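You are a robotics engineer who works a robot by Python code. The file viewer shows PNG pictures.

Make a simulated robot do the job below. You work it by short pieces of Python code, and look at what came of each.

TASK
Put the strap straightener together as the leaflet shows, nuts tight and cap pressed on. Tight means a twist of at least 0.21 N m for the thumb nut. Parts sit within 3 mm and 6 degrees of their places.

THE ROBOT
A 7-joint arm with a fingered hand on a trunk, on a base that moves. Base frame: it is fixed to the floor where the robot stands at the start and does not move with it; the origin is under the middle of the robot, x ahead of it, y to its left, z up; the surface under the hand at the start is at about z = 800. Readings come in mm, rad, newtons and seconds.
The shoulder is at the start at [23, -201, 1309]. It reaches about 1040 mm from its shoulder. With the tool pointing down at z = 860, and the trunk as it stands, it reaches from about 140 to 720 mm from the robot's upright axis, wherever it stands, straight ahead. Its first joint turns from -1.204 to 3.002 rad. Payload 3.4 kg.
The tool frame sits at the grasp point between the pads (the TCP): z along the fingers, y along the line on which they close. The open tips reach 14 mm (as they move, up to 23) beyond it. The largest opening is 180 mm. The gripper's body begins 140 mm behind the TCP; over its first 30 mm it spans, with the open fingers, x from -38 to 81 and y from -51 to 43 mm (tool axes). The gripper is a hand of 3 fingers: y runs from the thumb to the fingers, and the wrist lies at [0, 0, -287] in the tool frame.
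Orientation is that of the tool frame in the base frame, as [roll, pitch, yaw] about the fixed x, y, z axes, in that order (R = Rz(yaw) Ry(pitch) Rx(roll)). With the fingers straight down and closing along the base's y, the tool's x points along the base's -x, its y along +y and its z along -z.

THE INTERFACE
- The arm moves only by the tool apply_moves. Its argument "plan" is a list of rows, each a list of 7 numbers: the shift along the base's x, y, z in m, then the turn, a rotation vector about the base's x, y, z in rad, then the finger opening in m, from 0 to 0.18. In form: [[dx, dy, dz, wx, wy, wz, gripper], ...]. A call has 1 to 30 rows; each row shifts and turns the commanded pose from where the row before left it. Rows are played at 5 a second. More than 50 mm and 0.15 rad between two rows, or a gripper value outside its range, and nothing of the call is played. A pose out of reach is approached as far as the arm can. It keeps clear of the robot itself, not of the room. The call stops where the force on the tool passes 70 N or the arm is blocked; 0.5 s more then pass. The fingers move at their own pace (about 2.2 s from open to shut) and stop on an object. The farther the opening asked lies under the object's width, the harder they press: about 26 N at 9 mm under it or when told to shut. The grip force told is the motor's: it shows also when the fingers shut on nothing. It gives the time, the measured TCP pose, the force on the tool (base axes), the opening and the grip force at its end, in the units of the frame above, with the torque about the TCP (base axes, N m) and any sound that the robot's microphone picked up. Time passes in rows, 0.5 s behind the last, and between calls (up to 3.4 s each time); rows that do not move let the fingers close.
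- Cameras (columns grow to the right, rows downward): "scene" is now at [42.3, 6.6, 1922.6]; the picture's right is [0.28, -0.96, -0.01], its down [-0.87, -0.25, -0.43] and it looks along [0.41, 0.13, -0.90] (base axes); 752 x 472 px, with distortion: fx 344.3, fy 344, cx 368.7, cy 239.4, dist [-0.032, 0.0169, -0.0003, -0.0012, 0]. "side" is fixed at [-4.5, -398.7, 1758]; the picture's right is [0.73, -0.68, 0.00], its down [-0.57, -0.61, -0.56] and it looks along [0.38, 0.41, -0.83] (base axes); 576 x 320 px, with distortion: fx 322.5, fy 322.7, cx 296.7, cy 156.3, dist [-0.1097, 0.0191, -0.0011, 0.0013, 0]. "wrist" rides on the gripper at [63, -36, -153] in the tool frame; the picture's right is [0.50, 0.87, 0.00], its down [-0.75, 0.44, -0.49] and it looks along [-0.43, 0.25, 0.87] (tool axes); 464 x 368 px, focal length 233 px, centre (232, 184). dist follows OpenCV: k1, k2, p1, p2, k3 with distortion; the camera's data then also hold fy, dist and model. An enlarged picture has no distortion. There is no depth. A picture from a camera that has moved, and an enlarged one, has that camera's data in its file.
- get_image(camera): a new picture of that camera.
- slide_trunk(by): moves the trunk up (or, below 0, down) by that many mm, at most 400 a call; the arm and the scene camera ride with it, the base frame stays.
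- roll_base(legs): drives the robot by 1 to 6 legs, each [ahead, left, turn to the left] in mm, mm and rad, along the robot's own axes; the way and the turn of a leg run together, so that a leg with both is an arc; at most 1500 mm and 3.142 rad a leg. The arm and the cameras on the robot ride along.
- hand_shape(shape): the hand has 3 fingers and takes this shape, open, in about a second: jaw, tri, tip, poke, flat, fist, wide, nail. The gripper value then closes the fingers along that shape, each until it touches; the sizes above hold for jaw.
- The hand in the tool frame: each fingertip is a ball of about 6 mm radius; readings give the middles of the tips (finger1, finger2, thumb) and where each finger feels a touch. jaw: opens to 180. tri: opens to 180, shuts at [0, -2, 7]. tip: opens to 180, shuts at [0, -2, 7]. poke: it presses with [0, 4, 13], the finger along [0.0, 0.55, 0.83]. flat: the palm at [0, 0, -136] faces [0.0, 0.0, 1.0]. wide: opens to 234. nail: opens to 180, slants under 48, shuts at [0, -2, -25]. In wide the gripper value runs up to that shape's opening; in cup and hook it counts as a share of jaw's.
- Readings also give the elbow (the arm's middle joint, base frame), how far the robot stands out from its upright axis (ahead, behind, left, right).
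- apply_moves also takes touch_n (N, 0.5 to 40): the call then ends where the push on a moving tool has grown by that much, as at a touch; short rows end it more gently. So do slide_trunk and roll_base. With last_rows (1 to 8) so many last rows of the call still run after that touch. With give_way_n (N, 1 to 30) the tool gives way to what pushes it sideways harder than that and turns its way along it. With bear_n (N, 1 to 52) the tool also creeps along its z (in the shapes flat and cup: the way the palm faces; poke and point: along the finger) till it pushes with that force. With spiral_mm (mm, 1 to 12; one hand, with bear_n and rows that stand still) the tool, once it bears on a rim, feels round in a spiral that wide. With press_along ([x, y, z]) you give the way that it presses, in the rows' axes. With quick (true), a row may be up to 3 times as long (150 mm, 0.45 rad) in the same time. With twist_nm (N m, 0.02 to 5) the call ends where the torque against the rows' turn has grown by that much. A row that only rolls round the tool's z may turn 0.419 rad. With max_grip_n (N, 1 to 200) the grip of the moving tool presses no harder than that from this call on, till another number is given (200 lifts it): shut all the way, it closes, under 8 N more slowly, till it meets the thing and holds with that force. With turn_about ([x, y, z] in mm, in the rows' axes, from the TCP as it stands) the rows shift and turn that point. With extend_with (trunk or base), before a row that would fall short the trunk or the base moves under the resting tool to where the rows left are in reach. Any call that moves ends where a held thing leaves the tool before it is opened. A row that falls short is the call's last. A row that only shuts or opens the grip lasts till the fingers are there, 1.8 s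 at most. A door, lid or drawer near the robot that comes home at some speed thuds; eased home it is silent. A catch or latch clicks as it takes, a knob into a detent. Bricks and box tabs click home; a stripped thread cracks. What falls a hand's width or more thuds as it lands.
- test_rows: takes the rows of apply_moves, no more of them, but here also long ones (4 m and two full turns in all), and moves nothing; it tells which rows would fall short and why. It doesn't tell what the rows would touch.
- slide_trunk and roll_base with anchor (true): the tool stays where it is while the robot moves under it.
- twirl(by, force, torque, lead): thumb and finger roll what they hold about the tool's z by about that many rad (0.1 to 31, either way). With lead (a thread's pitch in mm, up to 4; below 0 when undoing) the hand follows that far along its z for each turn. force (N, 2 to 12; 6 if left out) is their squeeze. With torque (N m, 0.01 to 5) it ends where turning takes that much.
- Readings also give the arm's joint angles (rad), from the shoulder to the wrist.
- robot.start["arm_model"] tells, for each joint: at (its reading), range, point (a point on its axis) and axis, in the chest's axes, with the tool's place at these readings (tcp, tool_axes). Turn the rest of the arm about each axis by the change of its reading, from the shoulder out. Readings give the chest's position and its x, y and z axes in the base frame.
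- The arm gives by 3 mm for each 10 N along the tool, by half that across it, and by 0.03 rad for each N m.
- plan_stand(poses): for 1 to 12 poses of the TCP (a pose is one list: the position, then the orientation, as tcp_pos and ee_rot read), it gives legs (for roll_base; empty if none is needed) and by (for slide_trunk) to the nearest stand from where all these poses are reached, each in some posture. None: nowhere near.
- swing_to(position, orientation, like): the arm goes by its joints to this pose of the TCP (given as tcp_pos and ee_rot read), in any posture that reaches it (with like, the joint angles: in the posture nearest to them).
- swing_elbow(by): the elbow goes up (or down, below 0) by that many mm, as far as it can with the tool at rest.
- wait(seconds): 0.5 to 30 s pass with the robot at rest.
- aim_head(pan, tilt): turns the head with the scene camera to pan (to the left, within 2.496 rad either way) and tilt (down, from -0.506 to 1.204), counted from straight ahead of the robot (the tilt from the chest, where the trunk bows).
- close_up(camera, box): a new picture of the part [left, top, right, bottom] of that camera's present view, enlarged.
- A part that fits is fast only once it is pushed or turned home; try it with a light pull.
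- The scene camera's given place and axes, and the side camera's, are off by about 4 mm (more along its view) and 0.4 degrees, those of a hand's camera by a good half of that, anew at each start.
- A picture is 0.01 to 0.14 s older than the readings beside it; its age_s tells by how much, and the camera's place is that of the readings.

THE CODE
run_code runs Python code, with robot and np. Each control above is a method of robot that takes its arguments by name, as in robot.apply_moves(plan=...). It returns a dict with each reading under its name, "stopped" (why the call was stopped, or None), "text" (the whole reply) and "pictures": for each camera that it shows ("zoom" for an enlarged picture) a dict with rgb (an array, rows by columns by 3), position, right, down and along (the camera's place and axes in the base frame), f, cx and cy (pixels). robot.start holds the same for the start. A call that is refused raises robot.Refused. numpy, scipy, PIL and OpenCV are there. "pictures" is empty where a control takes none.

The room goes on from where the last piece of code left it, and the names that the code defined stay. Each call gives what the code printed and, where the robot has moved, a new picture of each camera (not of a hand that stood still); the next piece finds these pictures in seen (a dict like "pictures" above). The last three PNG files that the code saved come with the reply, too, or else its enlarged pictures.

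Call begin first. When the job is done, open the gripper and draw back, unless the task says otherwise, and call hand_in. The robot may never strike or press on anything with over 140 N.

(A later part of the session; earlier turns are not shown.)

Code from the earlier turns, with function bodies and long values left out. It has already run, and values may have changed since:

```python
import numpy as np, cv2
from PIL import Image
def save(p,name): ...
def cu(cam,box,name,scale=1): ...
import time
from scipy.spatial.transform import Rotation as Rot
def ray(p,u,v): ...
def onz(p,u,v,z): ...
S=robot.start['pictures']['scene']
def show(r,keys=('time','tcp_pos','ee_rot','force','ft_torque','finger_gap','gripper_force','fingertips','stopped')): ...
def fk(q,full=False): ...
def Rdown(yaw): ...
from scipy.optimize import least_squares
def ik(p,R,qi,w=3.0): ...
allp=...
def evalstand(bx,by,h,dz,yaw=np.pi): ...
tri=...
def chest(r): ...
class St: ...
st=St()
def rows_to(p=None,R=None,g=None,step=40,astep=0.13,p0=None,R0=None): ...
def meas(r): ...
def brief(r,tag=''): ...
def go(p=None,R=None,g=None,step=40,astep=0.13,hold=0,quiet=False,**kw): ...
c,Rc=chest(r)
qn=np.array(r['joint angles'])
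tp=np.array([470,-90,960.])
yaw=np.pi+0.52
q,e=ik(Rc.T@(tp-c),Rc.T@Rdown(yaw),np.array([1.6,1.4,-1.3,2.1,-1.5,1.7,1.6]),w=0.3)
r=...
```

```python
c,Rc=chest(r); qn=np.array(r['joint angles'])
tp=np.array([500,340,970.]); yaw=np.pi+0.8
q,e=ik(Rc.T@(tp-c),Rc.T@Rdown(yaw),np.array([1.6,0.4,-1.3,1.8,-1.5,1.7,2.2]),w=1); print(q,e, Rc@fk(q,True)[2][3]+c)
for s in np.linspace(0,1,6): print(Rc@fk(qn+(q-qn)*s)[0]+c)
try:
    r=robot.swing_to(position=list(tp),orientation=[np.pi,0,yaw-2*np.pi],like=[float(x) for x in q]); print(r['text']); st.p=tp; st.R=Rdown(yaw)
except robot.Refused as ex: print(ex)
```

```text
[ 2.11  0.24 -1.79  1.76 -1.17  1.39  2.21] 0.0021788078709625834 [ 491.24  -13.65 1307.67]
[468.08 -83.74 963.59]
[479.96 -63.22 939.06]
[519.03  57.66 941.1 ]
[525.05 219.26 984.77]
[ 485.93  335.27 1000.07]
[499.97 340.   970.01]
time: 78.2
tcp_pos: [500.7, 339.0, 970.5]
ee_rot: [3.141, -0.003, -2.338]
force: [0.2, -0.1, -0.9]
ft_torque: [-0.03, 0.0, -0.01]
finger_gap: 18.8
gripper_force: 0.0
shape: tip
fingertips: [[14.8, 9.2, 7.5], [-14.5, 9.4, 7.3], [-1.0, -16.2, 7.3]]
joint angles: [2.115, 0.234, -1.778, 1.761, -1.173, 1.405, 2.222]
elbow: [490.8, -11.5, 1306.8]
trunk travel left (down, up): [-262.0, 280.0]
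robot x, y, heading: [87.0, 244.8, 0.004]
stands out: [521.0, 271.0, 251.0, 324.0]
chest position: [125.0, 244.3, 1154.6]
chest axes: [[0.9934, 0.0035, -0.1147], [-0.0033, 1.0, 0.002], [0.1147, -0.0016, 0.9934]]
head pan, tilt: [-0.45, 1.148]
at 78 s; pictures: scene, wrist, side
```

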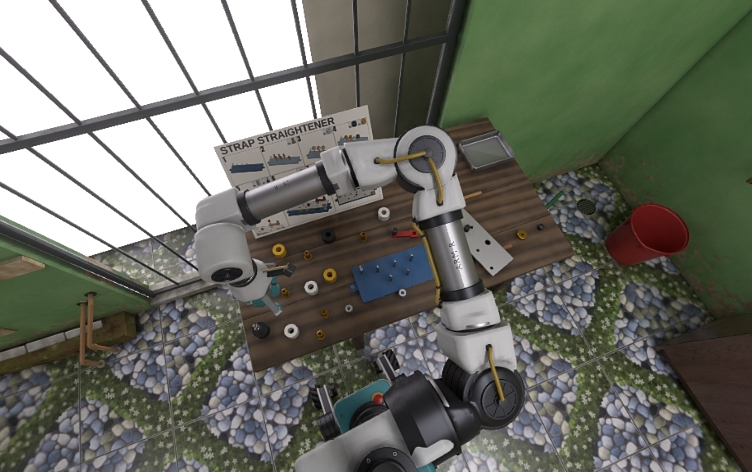

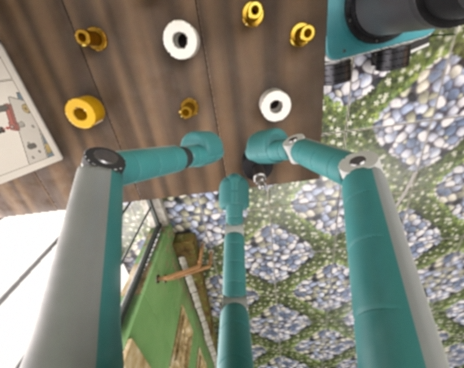

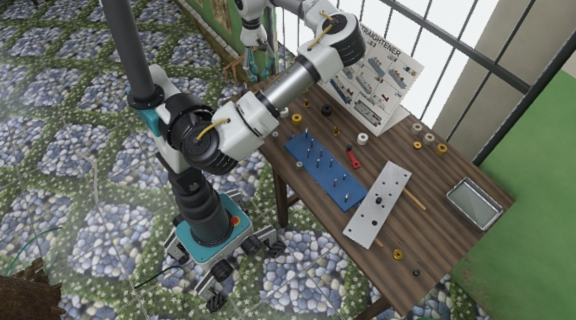

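```python
for n,(x,y) in allp.items():
    rows,_,_,_=rows_to([x,y,900],Rdown(np.pi+0.8),step=5000,astep=7)
    t=robot.test_rows(plan=rows+[[0,0,-0.1,0,0,0,0.02]])['text']
    print(n,t.split('\n')[0])
def mosaic(box=(0,0,464,368),n=3):
    l,t,rr,b=box; w=(rr-l)/n; h=(b-t)/n
    tiles=[]
    for j in range(n):
        for i in range(n):
            p=robot.close_up(camera='wrist',box=[l+i*w,t+j*h,l+(i+1)*w,t+(j+1)*h])['pictures']['zoom']; tiles.append(p)
    return tiles
r=go([500,250,950],Rdown(np.pi+0.8),g=0.17,hold=8)
t0=time.time(); tl=mosaic(n=2); print(time.time()-t0)
for p in tl: print(p['f'],p['cx'],p['cy'],p['position'],p['rgb'].shape)
```

```text
b1 every row is in reach
b2 every row is in reach
b6 every row is in reach
y1 every row is in reach
k every row is in reach
w3 every row is in reach
drv every row is in reach
s2 every row is in reach
studR every row is in reach
studL every row is in reach
n1 every row is in reach
n2 every row is in reach
cap every row is in reach
knob every row is in reach
 t 80.5 cmd [500. 250. 950.] meas-cmd [-0.4 -2.7 -0.2] dR(mrad) [-1.74  2.51  3.59] F [0.01, -0.15, -0.02] gap 171.2 gf 0.0 
2.3229970932006836
466.2 464.0 368.0 [ 482.5  176.9 1102.4] (368, 464, 3)
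466.2 0.0 368.0 [ 482.5  176.9 1102.4] (368, 464, 3)
466.2 464.0 0.0 [ 482.5  176.9 1102.4] (368, 464, 3)
466.2 0.0 0.0 [ 482.5  176.9 1102.4] (368, 464, 3)
at 81 s; pictures: scene, wrist, side, 125_zoom.png, 126_zoom.png, 127_zoom.png
```

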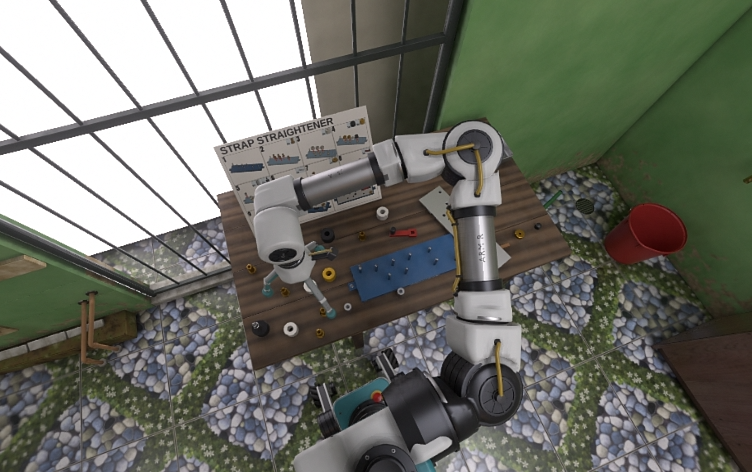

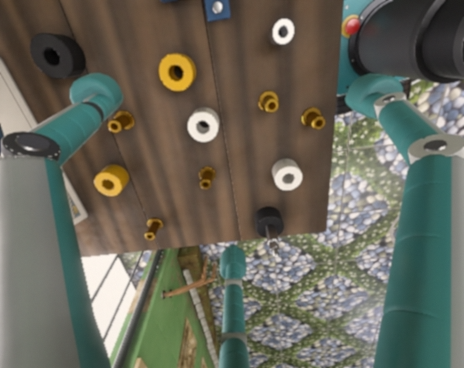

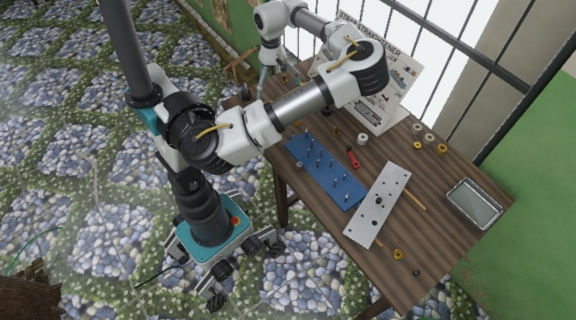

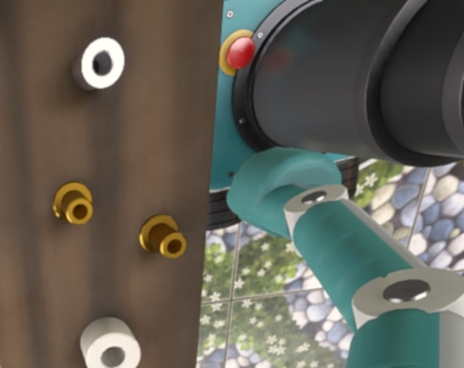

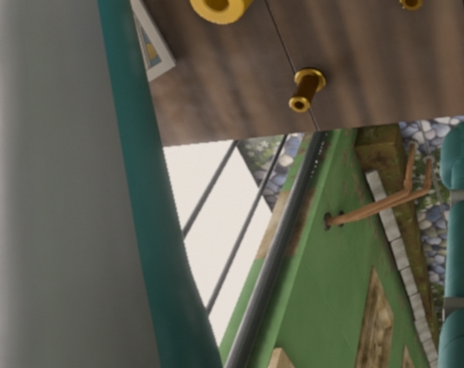

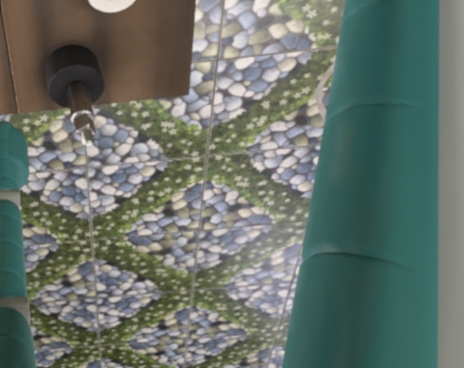

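```python
W0=seen['wrist']
print(tri([ray(S,344.6,236.5),ray(W0,203.5,127.5)]))
print(tri([ray(S,311.8,252),ray(W0,289.5,179.5)]))
print(tri([ray(S,355,267),ray(W0,284,31)]))
r=go([480,0,920],Rdown(np.pi+0.8),hold=3)
def big(p,name,s=2): Image.fromarray(p['rgb']).resize((int(p['rgb'].shape[1]*s),int(p['rgb'].shape[0]*s)),Image.LANCZOS).save(name)
W1=robot.close_up(camera='wrist',box=[116,0,348,184])['pictures']['zoom']; big(W1,'a.png')
W2=robot.close_up(camera='wrist',box=[116,100,348,284])['pictures']['zoom']; big(W2,'b.png')
```

```text
(array([535.54, 247.53, 818.31]), [np.float64(0.7790555410751736), np.float64(0.779055541075206)])
(array([442.82, 337.63, 829.07]), [np.float64(1.1597090236880658), np.float64(1.1597090236880285)])
(array([428.88, 173.43, 836.53]), [np.float64(1.633628483327215), np.float64(1.633628483327197)])
 t 83.4 cmd [480.   0. 920.] meas-cmd [-2.7  0.1  0.5] dR(mrad) [-1.74  2.51  3.59] F [0.15, -0.23, -0.21] gap 171.2 gf 0.0
at 83 s; pictures: scene, wrist, side, a.png, b.png
```

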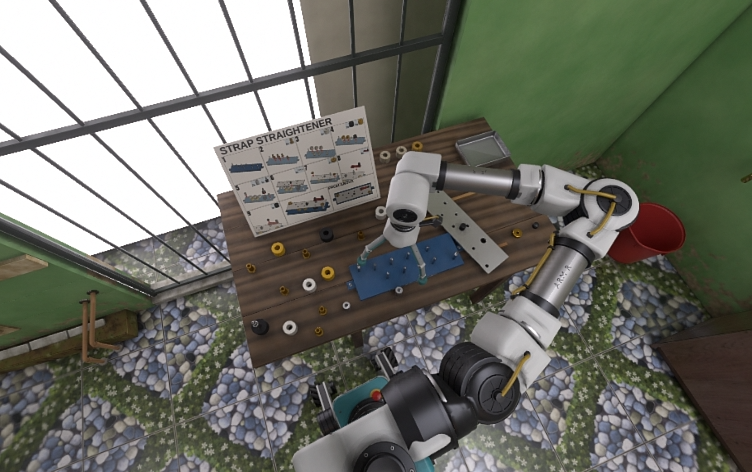

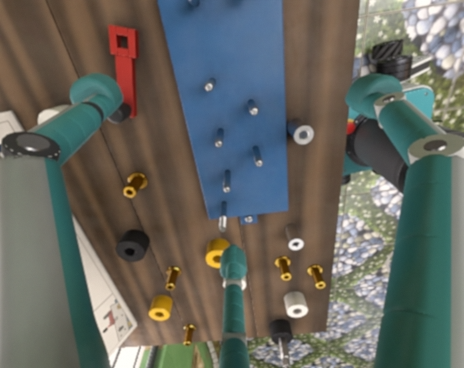

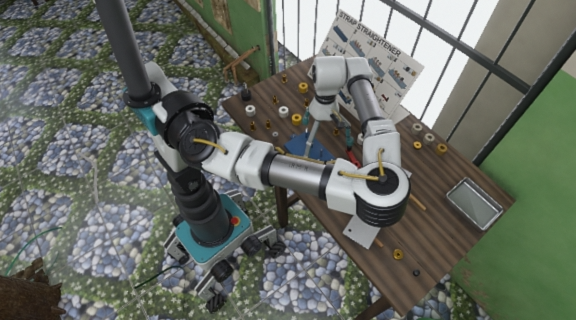

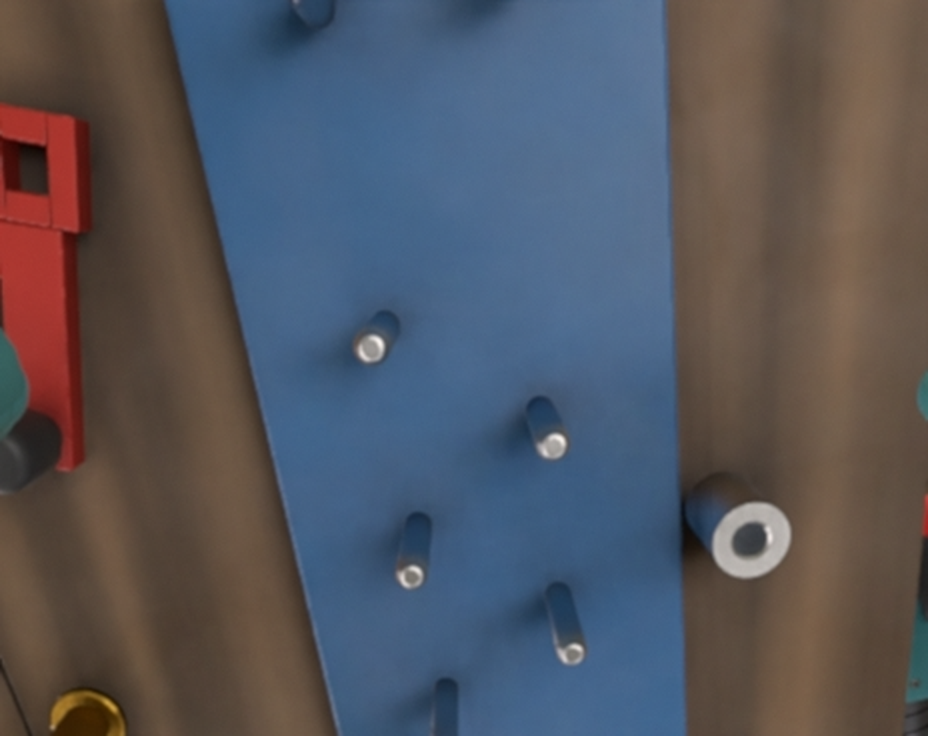

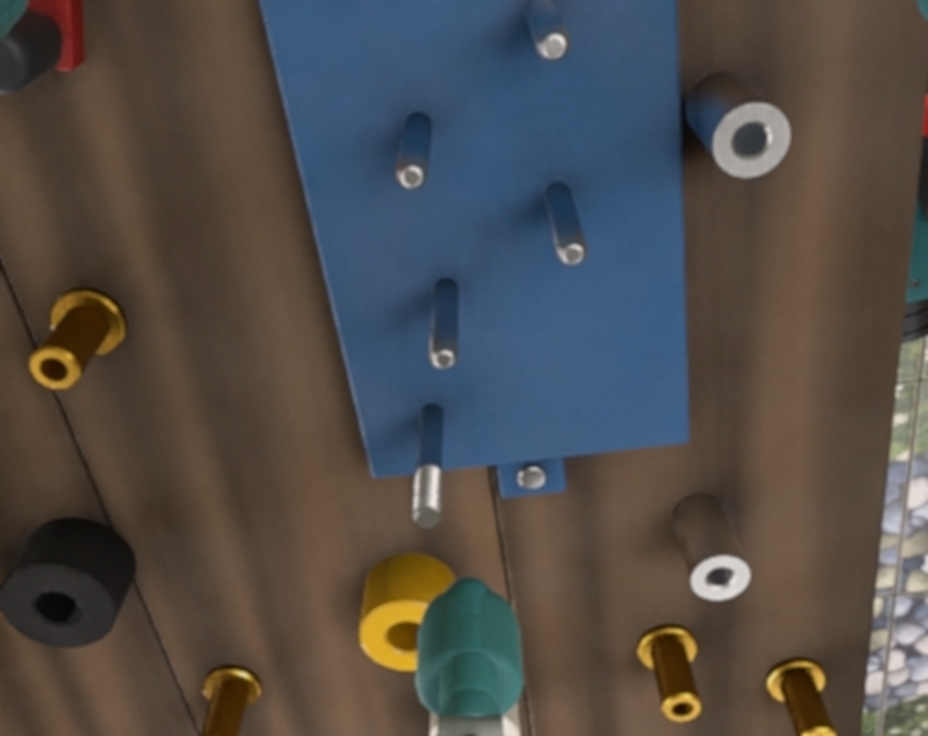

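```python
from scipy.ndimage import map_coordinates, gaussian_filter
from PIL import ImageDraw
def camR(p):
    M=np.array([p['right'],p['down'],p['along']],float).T
    U,_,Vt=np.linalg.svd(M); return U@Vt
def proj(p,X):
    X=np.atleast_2d(X); Y=(X-np.array(p['position']))@camR(p)
    return np.stack([p['f']*Y[:,0]/Y[:,2]+p['cx'],p.get('fy',p['f'])*Y[:,1]/Y[:,2]+p['cy']],1)
def ray(p,u,v):
    if p.get('dist') is not None:
        K=np.array([[p['f'],0,p['cx']],[0,p.get('fy',p['f']),p['cy']],[0,0,1.]])
        x,y=cv2.undistortPoints(np.array([[[u,v]]],float),K,np.array(p['dist'],float))[0,0]
    else:
        x=(u-p['cx'])/p['f']; y=(v-p['cy'])/p.get('fy',p['f'])
    d=camR(p)@np.array([x,y,1.])
    return np.array(p['position'],float),d/np.linalg.norm(d)
def rect(p,c,hs,res=0.1):
    # top view: picture right = -y, picture up = +x
    n=int(round(2*hs/res)); a=(np.arange(n)+0.5)*res-hs
    X=np.stack([np.repeat(c[0]-a[:,None],n,1),np.repeat(c[1]-a[None,:],n,0),np.full((n,n),c[2])],-1).reshape(-1,3)
    uv=(proj(p,X)-0.5).reshape(n,n,2).astype(np.float32)
    return cv2.remap(p['rgb'],uv[...,0],uv[...,1],cv2.INTER_CUBIC)
def zoom_at(X,rad,cam='wrist',full=None,zmax=6):
    W,H={'wrist':(464,368),'scene':(752,472),'side':(576,320)}[cam]
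    if full is None: full=robot.get_image(camera=cam)['pictures'][cam]
    Y=(np.array(X)-full['position'])@camR(full)
    if Y[2]<=0: return None
    if full.get('dist') is not None:
        K=np.array([[full['f'],0,full['cx']],[0,full.get('fy',full['f']),full['cy']],[0,0,1.]])
        u,v=cv2.projectPoints(Y[None],np.zeros(3),np.zeros(3),K,np.array(full['dist'],float))[0][0,0]
    else: u,v=proj(full,X)[0]
    if not(3<u<W-3 and 3<v<H-3): return None
    h=min(H,max(H/zmax,2*rad*full['f']/Y[2]*1.1)); w=h*W/H
    l=np.clip(u-w/2,0,W-w); t=np.clip(v-h/2,0,H-h)
    return robot.close_up(camera=cam,box=[float(l),float(t),float(l+w),float(t+h)])['pictures']['zoom']
def sheet(ims,name,cols=4,labels=None,size=None):
    if size: ims=[cv2.resize(i,(size,int(size*i.shape[0]/i.shape[1])),interpolation=cv2.INTER_AREA if i.shape[1]>size else cv2.INTER_CUBIC) for i in ims]
    h=max(i.shape[0] for i in ims); w=max(i.shape[1] for i in ims); rows=(len(ims)+cols-1)//cols; cols=min(cols,len(ims))
    o=np.zeros((rows*h,cols*w,3),np.uint8)
    for k,i in enumerate(ims):
        y,x=(k//cols)*h,(k%cols)*w; o[y:y+i.shape[0],x:x+i.shape[1]]=i
        if labels: cv2.putText(o,str(labels[k]),(x+3,y+14),cv2.FONT_HERSHEY_SIMPLEX,0.5,(255,255,0),1)
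    Image.fromarray(o).save(name)
Wf=robot.get_image(camera='wrist')['pictures']['wrist']
F={}
for n,p,(u,v),z in [('A3',W1,(370,347),848),('B2',W1,(552,445),848),('A2',W1,(411,576),848),('B1',W1,(571,653),848),('A1',W2,(443,358),848),('SL',W2,(427,515),858),('s2',W2,(751,140),834),('s1',W2,(720,577),834),('b4',W2,(55,368),830),('boltL',W2,(531,477),806)]:
    F[n]=onz(p,u/2,v/2,z); print(n,F[n])
ims=[];Z={}
for n in F:
    Z[n]=zoom_at(F[n],12,full=Wf); ims.append(rect(Z[n],F[n],12,0.08))
sheet(ims,'a.png',4,list(F))
```

```text
A3 [486.49 -50.92 848.  ]
B2 [450.9  -19.77 848.  ]
A2 [492.07   3.44 848.  ]
B1 [456.62  34.39 848.  ]
A1 [497.78  57.51 848.  ]
SL [514.55 103.44 858.  ]
s2 [404.01  20.38 834.  ]
s1 [429.24 174.51 834.  ]
b4 [616.97  42.28 830.  ]
boltL [486.57 137.74 806.  ]
at 83 s; pictures: a.png
```

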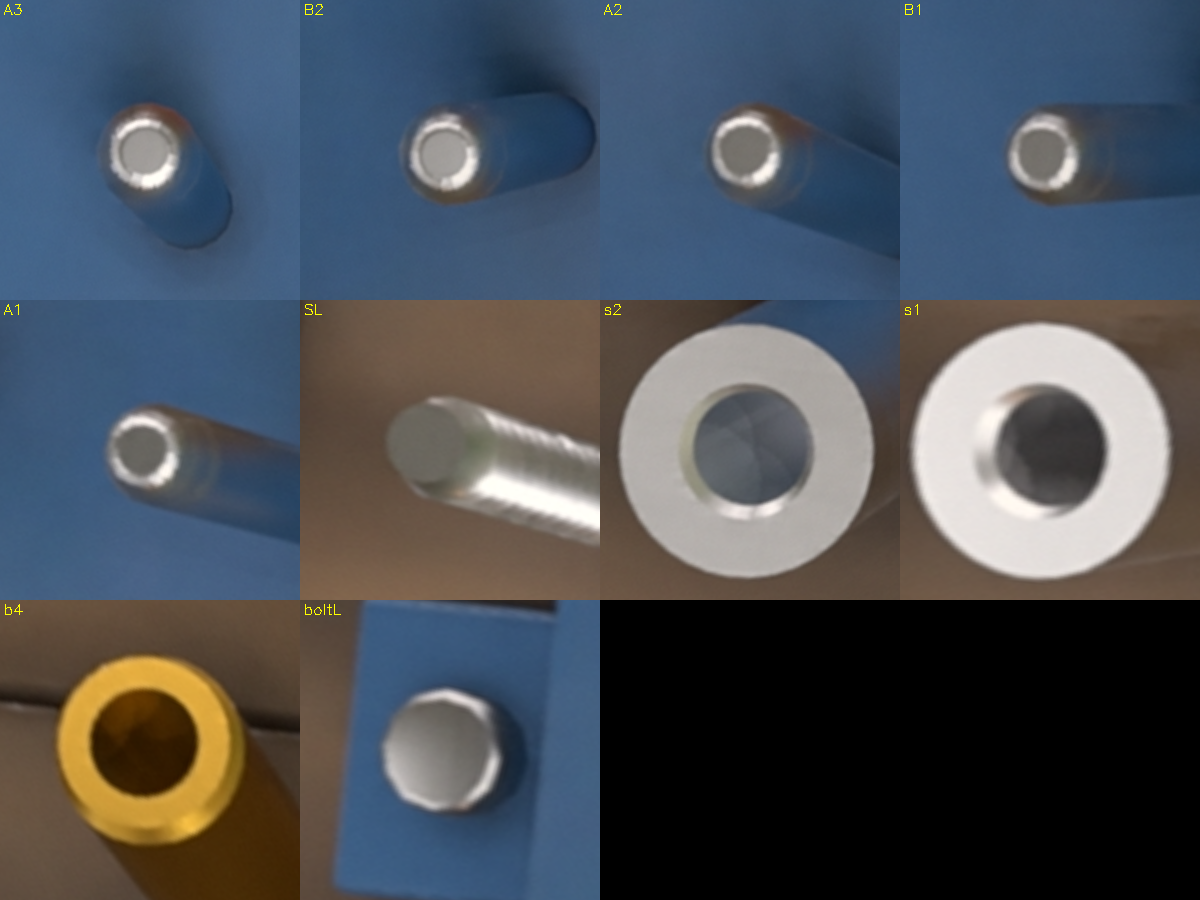

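```python
def circ_search(img,res,radii,search,signs=None,sig=0.12):
    # returns centre offset in px coords (continuous), score
    I=img.astype(np.float32); I=np.sqrt(I)*16
    I=cv2.GaussianBlur(I,(0,0),sig/res)
    gx=cv2.Sobel(I,cv2.CV_32F,1,0,ksize=3)/8; gy=cv2.Sobel(I,cv2.CV_32F,0,1,ksize=3)/8
    n=img.shape[0]; c0=(n-1)/2
    th=np.linspace(0,2*np.pi,72,endpoint=False); cs,sn=np.cos(th),np.sin(th)
    def score(CX,CY,sc=1.0):
        tot=0
        for k,rr in enumerate(radii):
            X=(CX[:,None]+sc*rr/res*cs[None]).astype(np.float32); Y=(CY[:,None]+sc*rr/res*sn[None]).astype(np.float32)
            g=cv2.remap(gx,X,Y,cv2.INTER_LINEAR)*cs[None,:,None]+cv2.remap(gy,X,Y,cv2.INTER_LINEAR)*sn[None,:,None]
            if signs and signs[k]: m=np.maximum(0,signs[k]*g.mean(-1))
            else: m=np.sqrt((g**2).mean(-1))
            tot=tot+np.sqrt(m).mean(1)
        return tot
    stp=max(0.15,search/80)/res
    a=np.arange(-search/res,search/res+1e-6,stp); CX,CY=[x.ravel() for x in np.meshgrid(a+c0,a+c0)]
    best=None
    for sc in (0.96,1.0,1.04):
        s=score(CX,CY,sc); i=s.argmax()
        if best is None or s[i]>best[0]: best=(s[i],CX[i],CY[i],sc)
    for w,ds in ((0.35,0.012),(0.08,0.003)):
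        a=np.linspace(-w/res,w/res,15); CX,CY=[x.ravel() for x in np.meshgrid(a+best[1],a+best[2])]
        sc0=best[3]
        for sc in sc0+ds*np.arange(-3,4):
            s=score(CX,CY,sc); i=s.argmax()
            if s[i]>best[0]: best=(s[i],CX[i],CY[i],sc)
    return best
KIND={'pin':([2.05,2.85],[1,-1]),'stud':([3.2],[0]),'spacer':([10.1],[-1]),'bush':([4.35,6.5],[1,0]),'roller':([8.2,18],[0,0])}
def kind(n):
    if n in('A1','A2','A3','B1','B2','K','D'): return 'pin'
    if n in('SL','SR'): return 'stud'
    if n[0]=='s': return 'spacer'
    if n[0]=='b': return 'bush'
    return 'roller'
def detect(p,X,k,search=5,res=None):
    radii,signs=KIND[k] if isinstance(k,str) else k
    hs=max(radii)*1.1+search+1
    res=res or max(0.06,hs/200)
    im=rect(p,X,hs,res); n=im.shape[0]
    s,cx,cy,sc=circ_search(im,res,radii,search,signs,sig=max(0.12,1.2*res))
    P=np.array([X[0]-((cy+0.5)*res-hs),X[1]-((cx+0.5)*res-hs),X[2]])
    im=im.copy()
    for rr in radii:
        for t in np.linspace(0,2*np.pi,24,endpoint=False):
            cv2.circle(im,(int(round(cx+sc*rr/res*np.cos(t))),int(round(cy+sc*rr/res*np.sin(t)))),1,(255,0,0),-1)
    return P,sc,s,im
ims=[]
for n in F:
    if n=='boltL': continue
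    P,sc,s,im=detect(Z[n],F[n],kind(n)); print(n,P,round(sc,3),round(float(s),2)); ims.append(im); F[n]=P
sheet(ims,'a.png',5,size=230)
r=go([450,-110,920],Rdown(np.pi+0.8),hold=3)
big(seen['wrist'],'b.png') if False else None
big(robot.get_image(camera='wrist')['pictures']['wrist'],'b.png')
```

```text
A3 [486.32 -50.4  848.  ] 0.972 4.53
B2 [450.57 -19.22 848.  ] 0.976 4.26
A2 [492.03   3.81 848.  ] 0.972 5.03
B1 [456.23  34.97 848.  ] 0.976 4.65
A1 [497.73  58.08 848.  ] 0.988 4.87
SL [513.71  98.96 858.  ] 1.058 1.37
s2 [403.93  20.67 834.  ] 1.006 3.68
s1 [429.14 175.23 834.  ] 1.015 3.61
b4 [617.62  42.78 830.  ] 1.025 5.04
 t 85.0 cmd [ 450. -110.  920.] meas-cmd [ 1.6 -2.7 -1.9] dR(mrad) [-1.74  2.51  3.59] F [-0.27, -0.58, -0.35] gap 171.2 gf 0.1
at 85 s; pictures: scene, wrist, side, a.png, b.png
```

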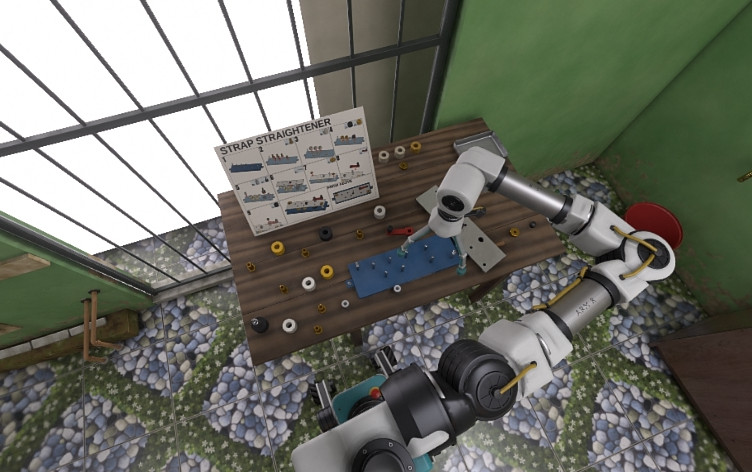

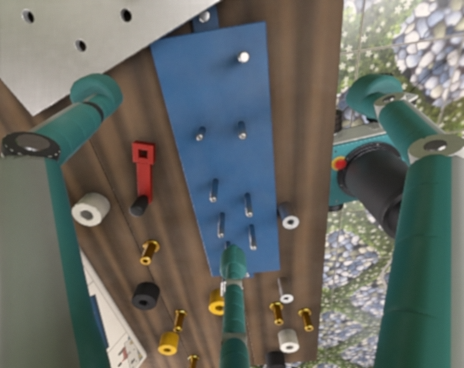

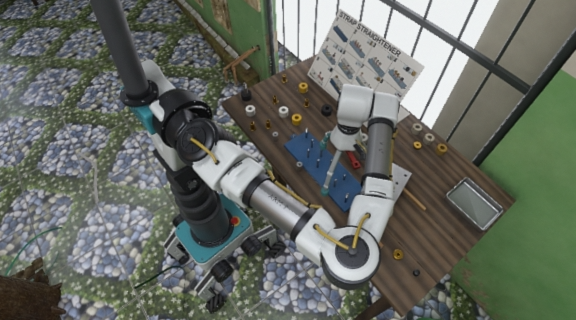

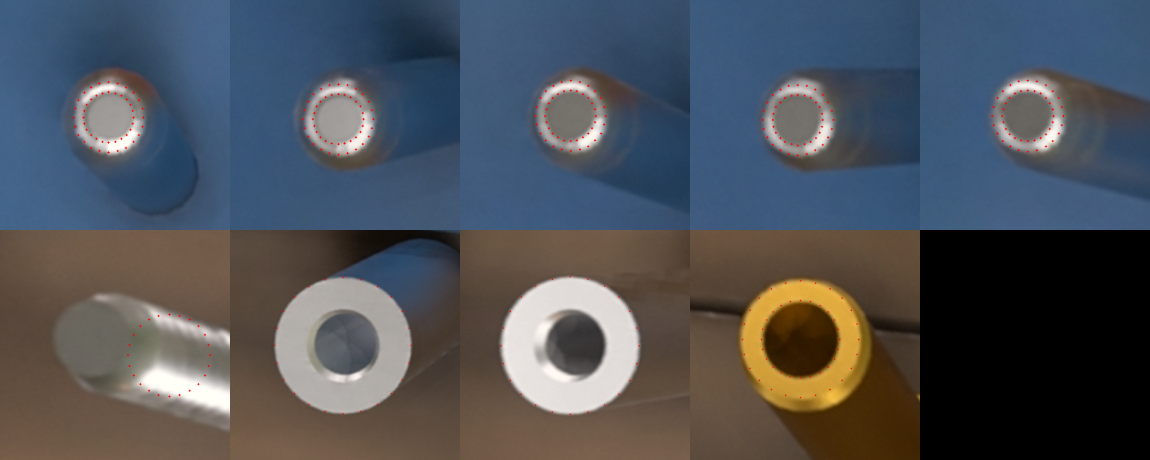

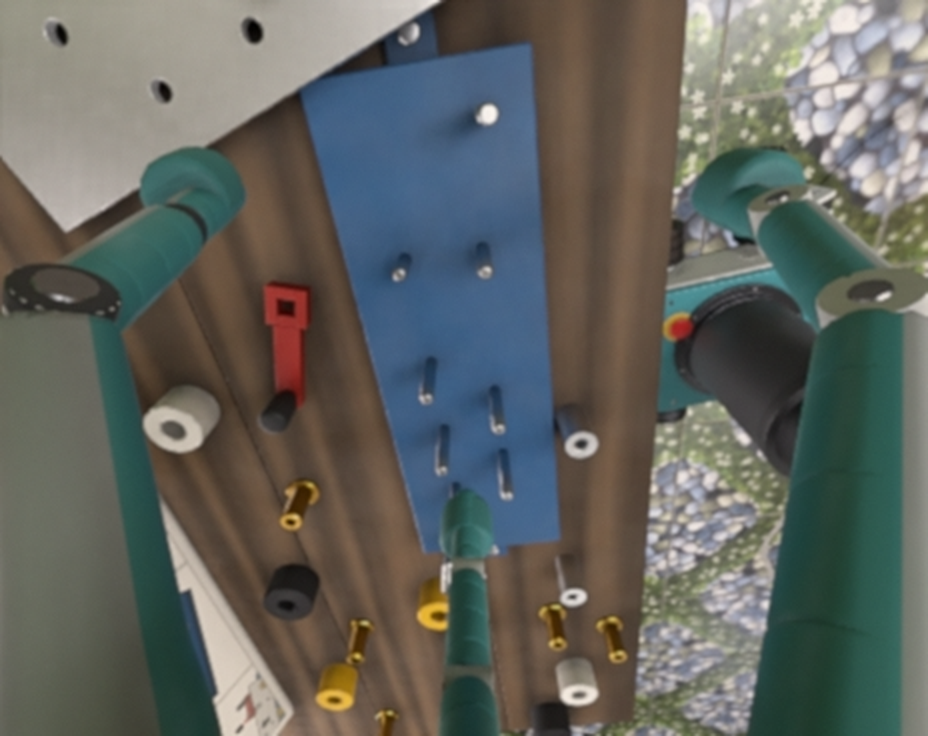

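```python
Wf=robot.get_image(camera='wrist')['pictures']['wrist']
pm,Rm=meas(st.r)
print(Rm.T@(Wf['position']-pm)); print((Rm.T@camR(Wf)).round(4).tolist())
for n,(u,v),z in [('D',(399,274),838),('K',(486,273),848),('SR',(486,114),858),('w3',(173,431),828),('k',(288,605),828)]:
    F[n]=onz(Wf,u/2,v/2,z); print(n,F[n])
F['SL']=np.array([515.0,104.9,858]); F.pop('boltL',None)
for n,(u,v),z in [('y2',(176.5,73),828),('w1',(203.5,127.5),828),('w2',(289.5,179.5),828),('b5',(271.5,105.5),830),('b6',(319,122.5),830),('b2',(204,184.5),830),('b3',(114,126),830),('b1',(149.5,236),830),('y1',(108,183),828)]:
    F[n]=onz(W0,u,v,z); print(n,F[n])
VIEWS=[]
def observe(names,search=6,name='a.png',store=True,minscore=0):
    full=robot.get_image(camera='wrist')['pictures']['wrist']
    v=dict(cp=st.p.copy(),cR=st.R.copy(),m=meas(st.r),obs={},sc={}); ims=[];lab=[]
    for n in names:
        k=kind(n); z=zoom_at(F[n],max(KIND[k][0])+search,full=full)
        if z is None: continue
        P,sc,s,im=detect(z,F[n],k,search)
        Y=(P-z['position'])@camR(z); v['obs'][n]=Y[:2]/Y[2]; v['sc'][n]=(sc,float(s),P)
        ims.append(im); lab.append('%s %.2f %.1f'%(n,sc,s))
    if store: VIEWS.append(v)
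    if name: sheet(ims,name,7,lab,size=170)
    return v,ims,lab
v,_,_=observe(['A3','B2','A2','B1','D','K','SR','s2','w3','b4','k'])
for n in v['sc']: print(n,v['sc'][n][2]-F[n])
```

```text
[  63.59  -37.45 -152.43]
[[0.4992, -0.7539, -0.427], [0.8665, 0.4339, 0.247], [-0.0009, -0.4933, 0.8699]]
D [ 484.9  -118.68  838.  ]
K [ 441.09 -111.59  848.  ]
SR [ 426.4  -178.88  858.  ]
w3 [660.75 -51.67 828.  ]
k [665.13 133.78 828.  ]
y2 [543.89 181.33 828.  ]
w1 [533.63 244.34 828.  ]
w2 [443.13 339.45 828.  ]
b5 [451.33 238.51 830.  ]
b6 [400.53 270.98 830.  ]
b2 [555.84 317.93 830.  ]
b3 [634.74 216.61 830.  ]
b1 [664.12 384.43 830.  ]
y1 [681.06 285.29 828.  ]
A3 [3.94 3.18 0.  ]
B2 [4.06 3.2  0.  ]
A2 [4.   3.25 0.  ]
B1 [4.16 3.21 0.  ]
D [0.12 0.76 0.  ]
K [0.23 0.02 0.  ]
SR [-1.14  0.39  0.  ]
s2 [ 2.96 -1.29  0.  ]
w3 [-0.77 -0.77  0.  ]
b4 [ 2.92 -0.45  0.  ]
k [0.58 0.5  0.  ]
at 85 s; pictures: a.png
```

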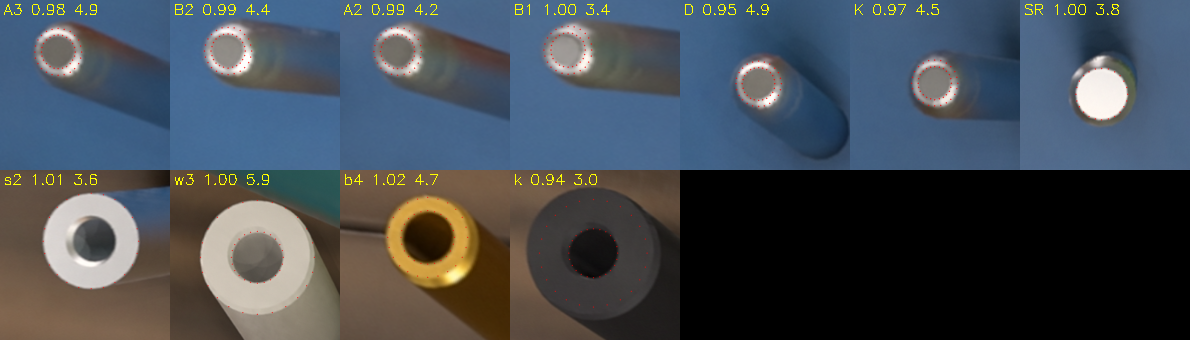

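```python
KIND['black']=([7.8,20.2],[0,0]); KIND['roller']=([8.2,17.0],[0,0])
_kind=kind
def kind(n): return 'black' if n=='k' else _kind(n)
VIEWS[-1]['cam']=(Wf['position'],camR(Wf))
def infov(n,full,maxang=50):
    X=F[n]; d=X-full['position']; ang=np.degrees(np.arccos(-d[2]/np.linalg.norm(d)))
    u,v=proj(full,X)[0]
    return ang<maxang and 95<u<370 and 8<v<330 and not(v>238 and abs(u-233)<22) and not (v<170 and (u<135 or u>340) and v>65)
def survey(p,yaw,names=None,search=7):
    go(p,Rdown(np.pi+yaw),hold=4)
    full=robot.get_image(camera='wrist')['pictures']['wrist']
    pm,Rm=meas(st.r); print('   cam in tool',Rm.T@(full['position']-pm), 'cam-cmd',st.R.T@(full['position']-st.p))
    ns=[n for n in (names or F) if infov(n,full)]
    v,ims,lab=observe(ns,search,name=None); v['cam']=(full['position'],camR(full))
    return ims,lab
I=[];L=[]
for p,y in [([480,0,920],0.8),([500,60,905],0.0),([470,-60,905],0.0),([450,-60,905],1.6)]:
    a,b=survey(p,y); I+=a; L+=['%d '%(len(VIEWS)-1)+x for x in b]
sheet(I,'a.png',8,L,size=150)
```

```text
t 86.8 cmd [480.   0. 920.] meas-cmd [-0.6 -0.9 -1.6] dR(mrad) [-1.74  2.51  3.59] F [0.03, 0.22, 0.07] gap 171.2 gf 0.1 
   cam in tool [  64.35  -36.51 -151.53] cam-cmd [  64.82  -37.03 -150.1 ]
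 t 89.1 cmd [500.  60. 905.] meas-cmd [ 0.9 -1.9  0.5] dR(mrad) [ 4.59  2.   -1.6 ] F [0.08, -0.02, 0.12] gap 171.2 gf 0.1 
   cam in tool [  64.25  -35.41 -151.64] cam-cmd [  63.1  -37.9 -152.1]
 t 90.8 cmd [470. -60. 905.] meas-cmd [ 0.3 -1.1 -0.9] dR(mrad) [ 4.59  2.   -1.6 ] F [0.02, -0.54, 0.21] gap 171.2 gf 0.0 
   cam in tool [  63.15  -35.8  -153.14] cam-cmd [  62.6  -37.5 -152.2]
 t 94.3 cmd [450. -60. 905.] meas-cmd [ 1.6 -0.3 -0.2] dR(mrad) [ 0.05 -1.59 -0.41] F [0.11, 0.28, -0.25] gap 171.2 gf 0.0 
   cam in tool [  63.65  -35.93 -153.64] cam-cmd [  64.01  -37.25 -153.5 ]
at 94 s; pictures: scene, wrist, side, a.png
```

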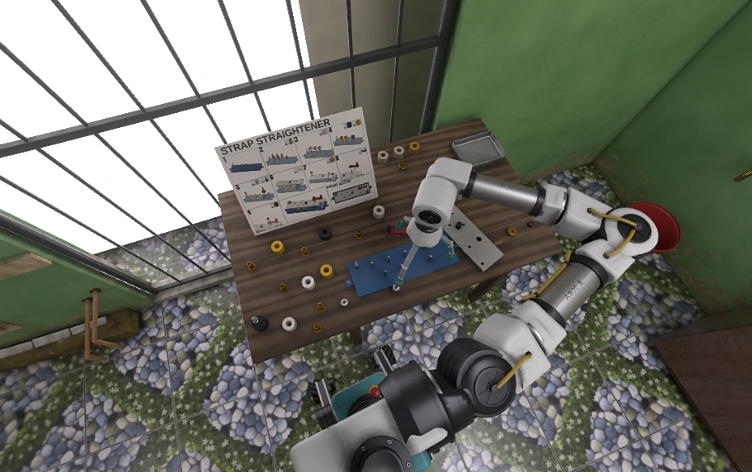

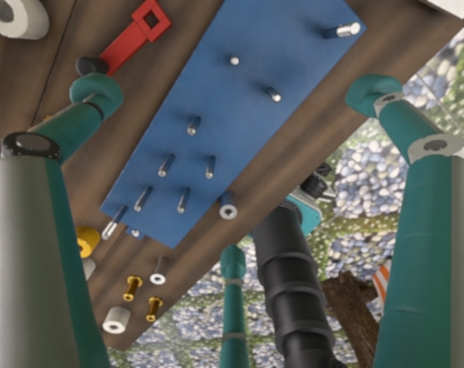

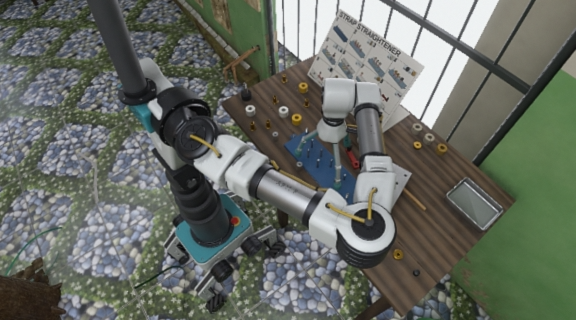

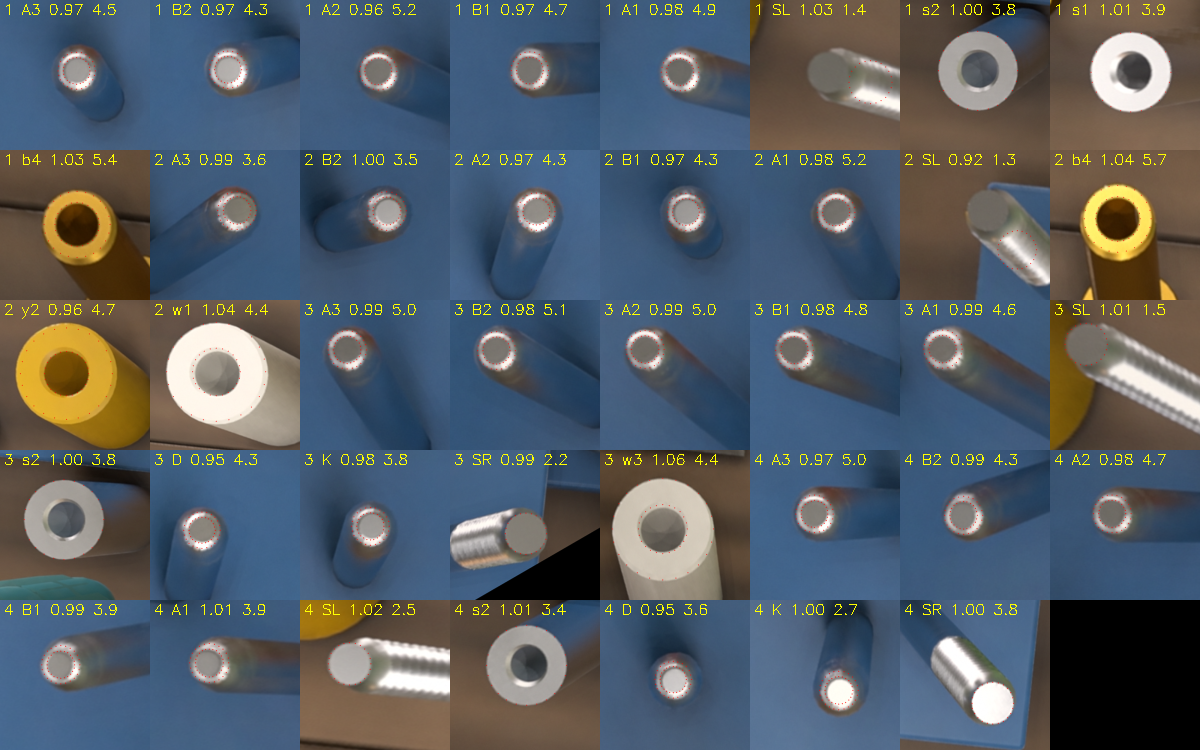

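```python
for i in (1,2): VIEWS[i]['obs'].pop('SL')
for n in ('y2','w1'): VIEWS[2]['obs'].pop(n)
VIEWS[3]['obs'].pop('w3'); VIEWS[0]['obs'].pop('k');VIEWS[0]['obs'].pop('w3')
HE0p=np.array([63.,-36.4,-153.]); HE0R=Rm_=None
M=np.array([[0.5,-0.7543,-0.4256],[0.866,0.4355,0.2457],[0,-0.4914,0.8709]]); U,_,Vt=np.linalg.svd(M); HE0R=U@Vt
print(np.mean([v['m'][1].T@v['cam'][1] for v in VIEWS],0).round(4).tolist())
HE=dict(p=HE0p.copy(),R=HE0R.copy())
def BA(sp=1.0,sr=0.003,verbose=True):
    names=sorted({n for v in VIEWS for n in v['obs']}); idx={n:i for i,n in enumerate(names)}; nv=len(VIEWS)
    X0=np.array([F[n] for n in names])
    def unpack(x): return x[:3],x[3:6],x[6:6+6*nv].reshape(nv,6),x[6+6*nv:].reshape(-1,3)
    def f(x):
        hp,hr,dv,X=unpack(x); res=[hp/2.5,hr/4.]
        Rh=HE0R@Rot.from_rotvec(hr/1000).as_matrix(); ph=HE0p+hp
        for v,d in zip(VIEWS,dv):
            R=Rot.from_rotvec(d[3:]/1000).as_matrix()@v['cR']; p=v['cp']+d[:3]
            res+= [d[:3]/sp,d[3:]/1000/sr]
            Rc=R@Rh; pc=p+R@ph
            ns=list(v['obs'])
            if not ns: continue
            Y=(X[[idx[n] for n in ns]]-pc)@Rc
            res.append(((Y[:,:2]/Y[:,2:]-np.array([v['obs'][n] for n in ns]))*Y[:,2:]/0.08).ravel())
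        res.append((X[:,2]-X0[:,2])/10)
        return np.concatenate(res)
    x0=np.r_[np.zeros(6+6*nv),X0.ravel()]
    s=least_squares(f,x0,loss='soft_l1',f_scale=2.0,x_scale='jac')
    hp,hr,dv,X=unpack(s.x)
    HE['p']=HE0p+hp; HE['R']=HE0R@Rot.from_rotvec(hr/1000).as_matrix()
    cov=np.linalg.inv(s.jac.T@s.jac); sd=np.sqrt(np.diag(cov))
    for n in names: F[n]=X[idx[n]].copy()
    if verbose:
        print('HE',hp,hr,'sd',sd[:6])
        for i,(v,d) in enumerate(zip(VIEWS,dv)):
            R=Rot.from_rotvec(d[3:]/1000).as_matrix()@v['cR']; p=v['cp']+d[:3]; Rc=R@HE['R']; pc=p+R@HE['p']
            e={}
            for n in v['obs']:
                Y=(F[n]-pc)@Rc; e[n]=np.linalg.norm((Y[:2]/Y[2]-v['obs'][n])*Y[2])
            print(i,'d',d,'meas',v['m'][0]-v['cp'],'rms %.2f'%np.sqrt(np.mean(np.square(list(e.values())))),{k:round(float(x),2) for k,x in e.items() if x>0.2})
        for n in names: print(n,F[n],sum(n in v['obs'] for v in VIEWS))
BA()
```

```text
[[0.5007, -0.7528, -0.4272], [0.8656, 0.4357, 0.2468], [0.0003, -0.4934, 0.8698]]
HE [-1.75 -0.83  3.  ] [2.91 1.84 1.35] sd [1.05 0.91 2.39 2.38 2.65 3.38]
0 d [-0.12 -1.08 -0.8  -1.57  0.25  2.55] meas [ 1.6 -2.7 -1.9] rms 0.02 {}
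1 d [-0.85  0.25 -0.92 -0.02  1.17  2.2 ] meas [-0.6 -0.9 -1.6] rms 0.02 {}
2 d [ 0.49  0.32  0.27  1.3  -0.64 -1.91] meas [ 0.9 -1.9  0.5] rms 0.02 {}
3 d [ 0.19 -0.35  0.1   0.29  0.22 -0.41] meas [ 0.3 -1.1 -0.9] rms 0.04 {}
4 d [ 0.24  0.79  0.88 -0.39 -0.89 -2.35] meas [ 1.6 -0.3 -0.2] rms 0.04 {}
A1 [498.83  55.23 853.23] 4
A2 [493.24   2.87 853.47] 5
A3 [487.69 -49.44 853.64] 5
B1 [458.83  33.07 853.22] 5
B2 [453.28 -19.3  853.49] 5
D [ 483.85 -116.18  838.53] 3
K [ 440.41 -111.5   853.69] 3
SL [515.13  99.18 864.69] 2
SR [ 424.94 -176.18  865.58] 3
b4 [619.07  43.6  828.66] 3
s1 [432.14 173.86 834.  ] 1
s2 [406.11  22.74 830.63] 4
at 94 s; pictures: none, as the robot has not moved
```

```python
M=np.mean([v['m'][1].T@v['cam'][1] for v in VIEWS],0); U,_,Vt=np.linalg.svd(M); HE0R=U@Vt
KIND['roller']=([17.2],[0]); KIND['black']=([20.2],[0])
I=[];L=[]
for p,y in [([470,-30,905],2.4),([470,0,905],3.2),([470,-40,905],4.0),([480,-40,960],2.0)]:
    a,b=survey(p,y,search=5); I+=a; L+=['%d '%(len(VIEWS)-1)+x for x in b]
sheet(I,'a.png',8,L,size=150)
```

```text
t 96.6 cmd [470. -30. 905.] meas-cmd [1.6 1.3 0.8] dR(mrad) [-3.94 -0.47  2.59] F [-0.14, 0.3, 0.09] gap 171.2 gf 0.1 
   cam in tool [  64.23  -36.07 -152.2 ] cam-cmd [  63.98  -38.67 -153.1 ]
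 t 98.9 cmd [470.   0. 905.] meas-cmd [ 0.8  1.1 -0.1] dR(mrad) [-1.65  0.91 -3.41] F [0.15, 0.25, 0.25] gap 171.2 gf 0.1 
   cam in tool [  63.65  -34.5  -153.52] cam-cmd [  64.79  -35.58 -153.3 ]
 t 101.2 cmd [470. -40. 905.] meas-cmd [0.  0.2 0.7] dR(mrad) [5.06 4.34 0.6 ] F [0.01, 0.13, -0.36] gap 171.2 gf 0.0 
   cam in tool [  63.33  -34.64 -152.81] cam-cmd [  63.3  -33.8 -153.8]
 t 105.3 cmd [480. -40. 960.] meas-cmd [ 0.3  0.4 -1. ] dR(mrad) [ 2.98  3.11 -0.4 ] F [0.02, -0.25, 0.02] gap 171.2 gf 0.2 
   cam in tool [  63.86  -37.58 -151.62] cam-cmd [  64.24  -38.24 -150.3 ]
at 105 s; pictures: scene, wrist, side, a.png
```

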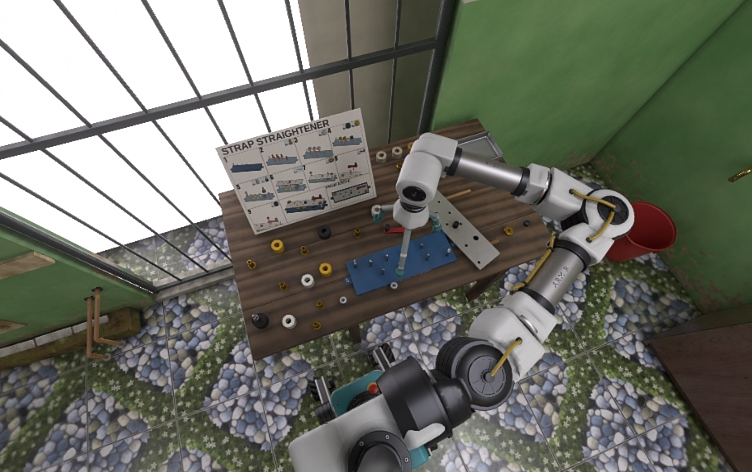

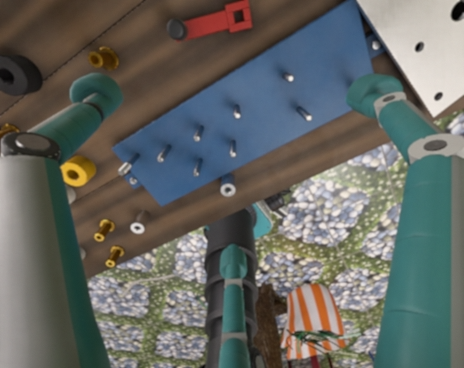

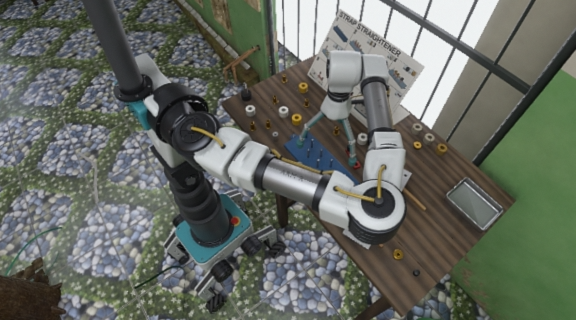

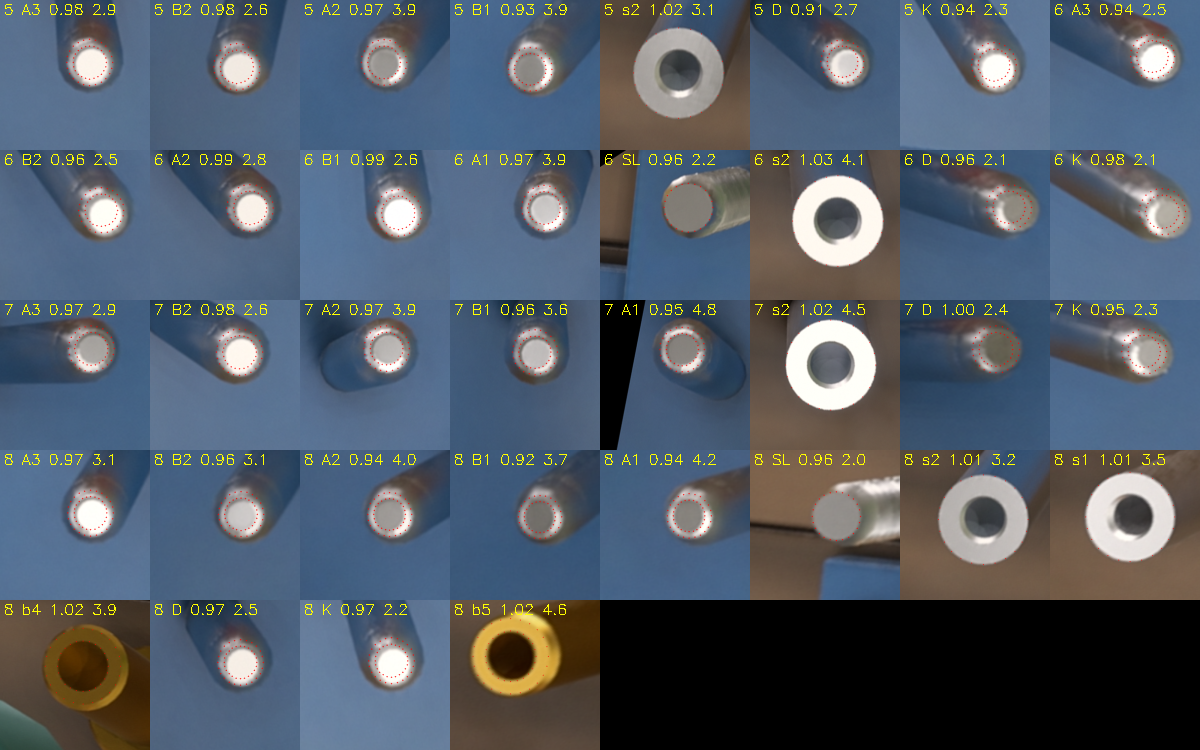

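```python
BA()
I=[];L=[]
for p,y in [([500,200,930],0.8),([580,230,930],0.3),([470,250,935],1.5)]:
    a,b=survey(p,y,search=7); I+=a; L+=['%d '%(len(VIEWS)-1)+x for x in b]
sheet(I,'a.png',7,L,size=170)
```

```text
HE [-1.77 -1.18  1.44] [3.84 1.31 1.51] sd [0.61 0.52 2.07 1.33 2.09 3.18]
0 d [-0.16 -0.9  -1.39 -1.24  0.42  3.24] meas [ 1.6 -2.7 -1.9] rms 0.04 {}
1 d [-1.22  0.13 -1.31 -1.99  0.45  3.09] meas [-0.6 -0.9 -1.6] rms 0.02 {}
2 d [ 0.32 -0.05 -0.18  2.37 -1.37 -0.62] meas [ 0.9 -1.9  0.5] rms 0.05 {}
3 d [ 0.33 -0.17 -0.39  1.28  0.13  0.39] meas [ 0.3 -1.1 -0.9] rms 0.04 {}
4 d [-0.    0.46  0.36 -0.4  -1.63 -1.3 ] meas [ 1.6 -0.3 -0.2] rms 0.05 {}
5 d [ 0.49  0.34  0.34 -5.81 -1.02  0.37] meas [1.6 1.3 0.8] rms 0.07 {}
6 d [-0.15 -0.28  1.   -1.03 -1.77 -4.81] meas [ 0.8  1.1 -0.1] rms 0.09 {}
7 d [ 0.18 -0.14  1.25  1.47  4.04  0.62] meas [0.  0.2 0.7] rms 0.09 {}
8 d [ 0.05  0.57 -0.06  4.19  1.46 -1.58] meas [ 0.3  0.4 -1. ] rms 0.04 {}
A1 [498.7   54.44 855.53] 7
A2 [493.24   2.33 855.7 ] 9
A3 [487.81 -49.72 855.69] 9
B1 [458.91  32.25 855.63] 9
B2 [453.5  -19.78 855.62] 9
D [ 484.03 -116.14  840.64] 7
K [ 440.81 -111.56  855.57] 7
SL [514.89  98.31 866.91] 4
SR [ 425.45 -176.02  867.31] 3
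b4 [618.58  43.1  831.06] 4
b5 [453.1 243.  830. ] 1
s1 [431.74 176.21 832.44] 2
s2 [406.54  21.97 832.97] 8
 t 108.2 cmd [500. 200. 930.] meas-cmd [ 0.   0.5 -1. ] dR(mrad) [-1.76  3.93  1.59] F [0.34, 0.59, 0.11] gap 171.2 gf 0.0 
   cam in tool [  62.32  -37.09 -152.81] cam-cmd [  61.29  -37.08 -152.  ]
 t 109.9 cmd [580. 230. 930.] meas-cmd [0.4 1.  1.1] dR(mrad) [ 1.82 -0.49 -1.41] F [0.12, 0.49, 0.0] gap 171.2 gf 0.1 
   cam in tool [  63.48  -38.24 -152.62] cam-cmd [  63.01  -37.56 -153.6 ]
 t 112.8 cmd [470. 250. 935.] meas-cmd [ 0.7 -0.1 -1.9] dR(mrad) [ 0.11  1.59 -1.41] F [-0.21, 0.21, 0.34] gap 171.2 gf 0.0 
   cam in tool [  62.08  -36.93 -154.06] cam-cmd [  62.18  -37.79 -152.1 ]
at 113 s; pictures: scene, wrist, side, a.png
```

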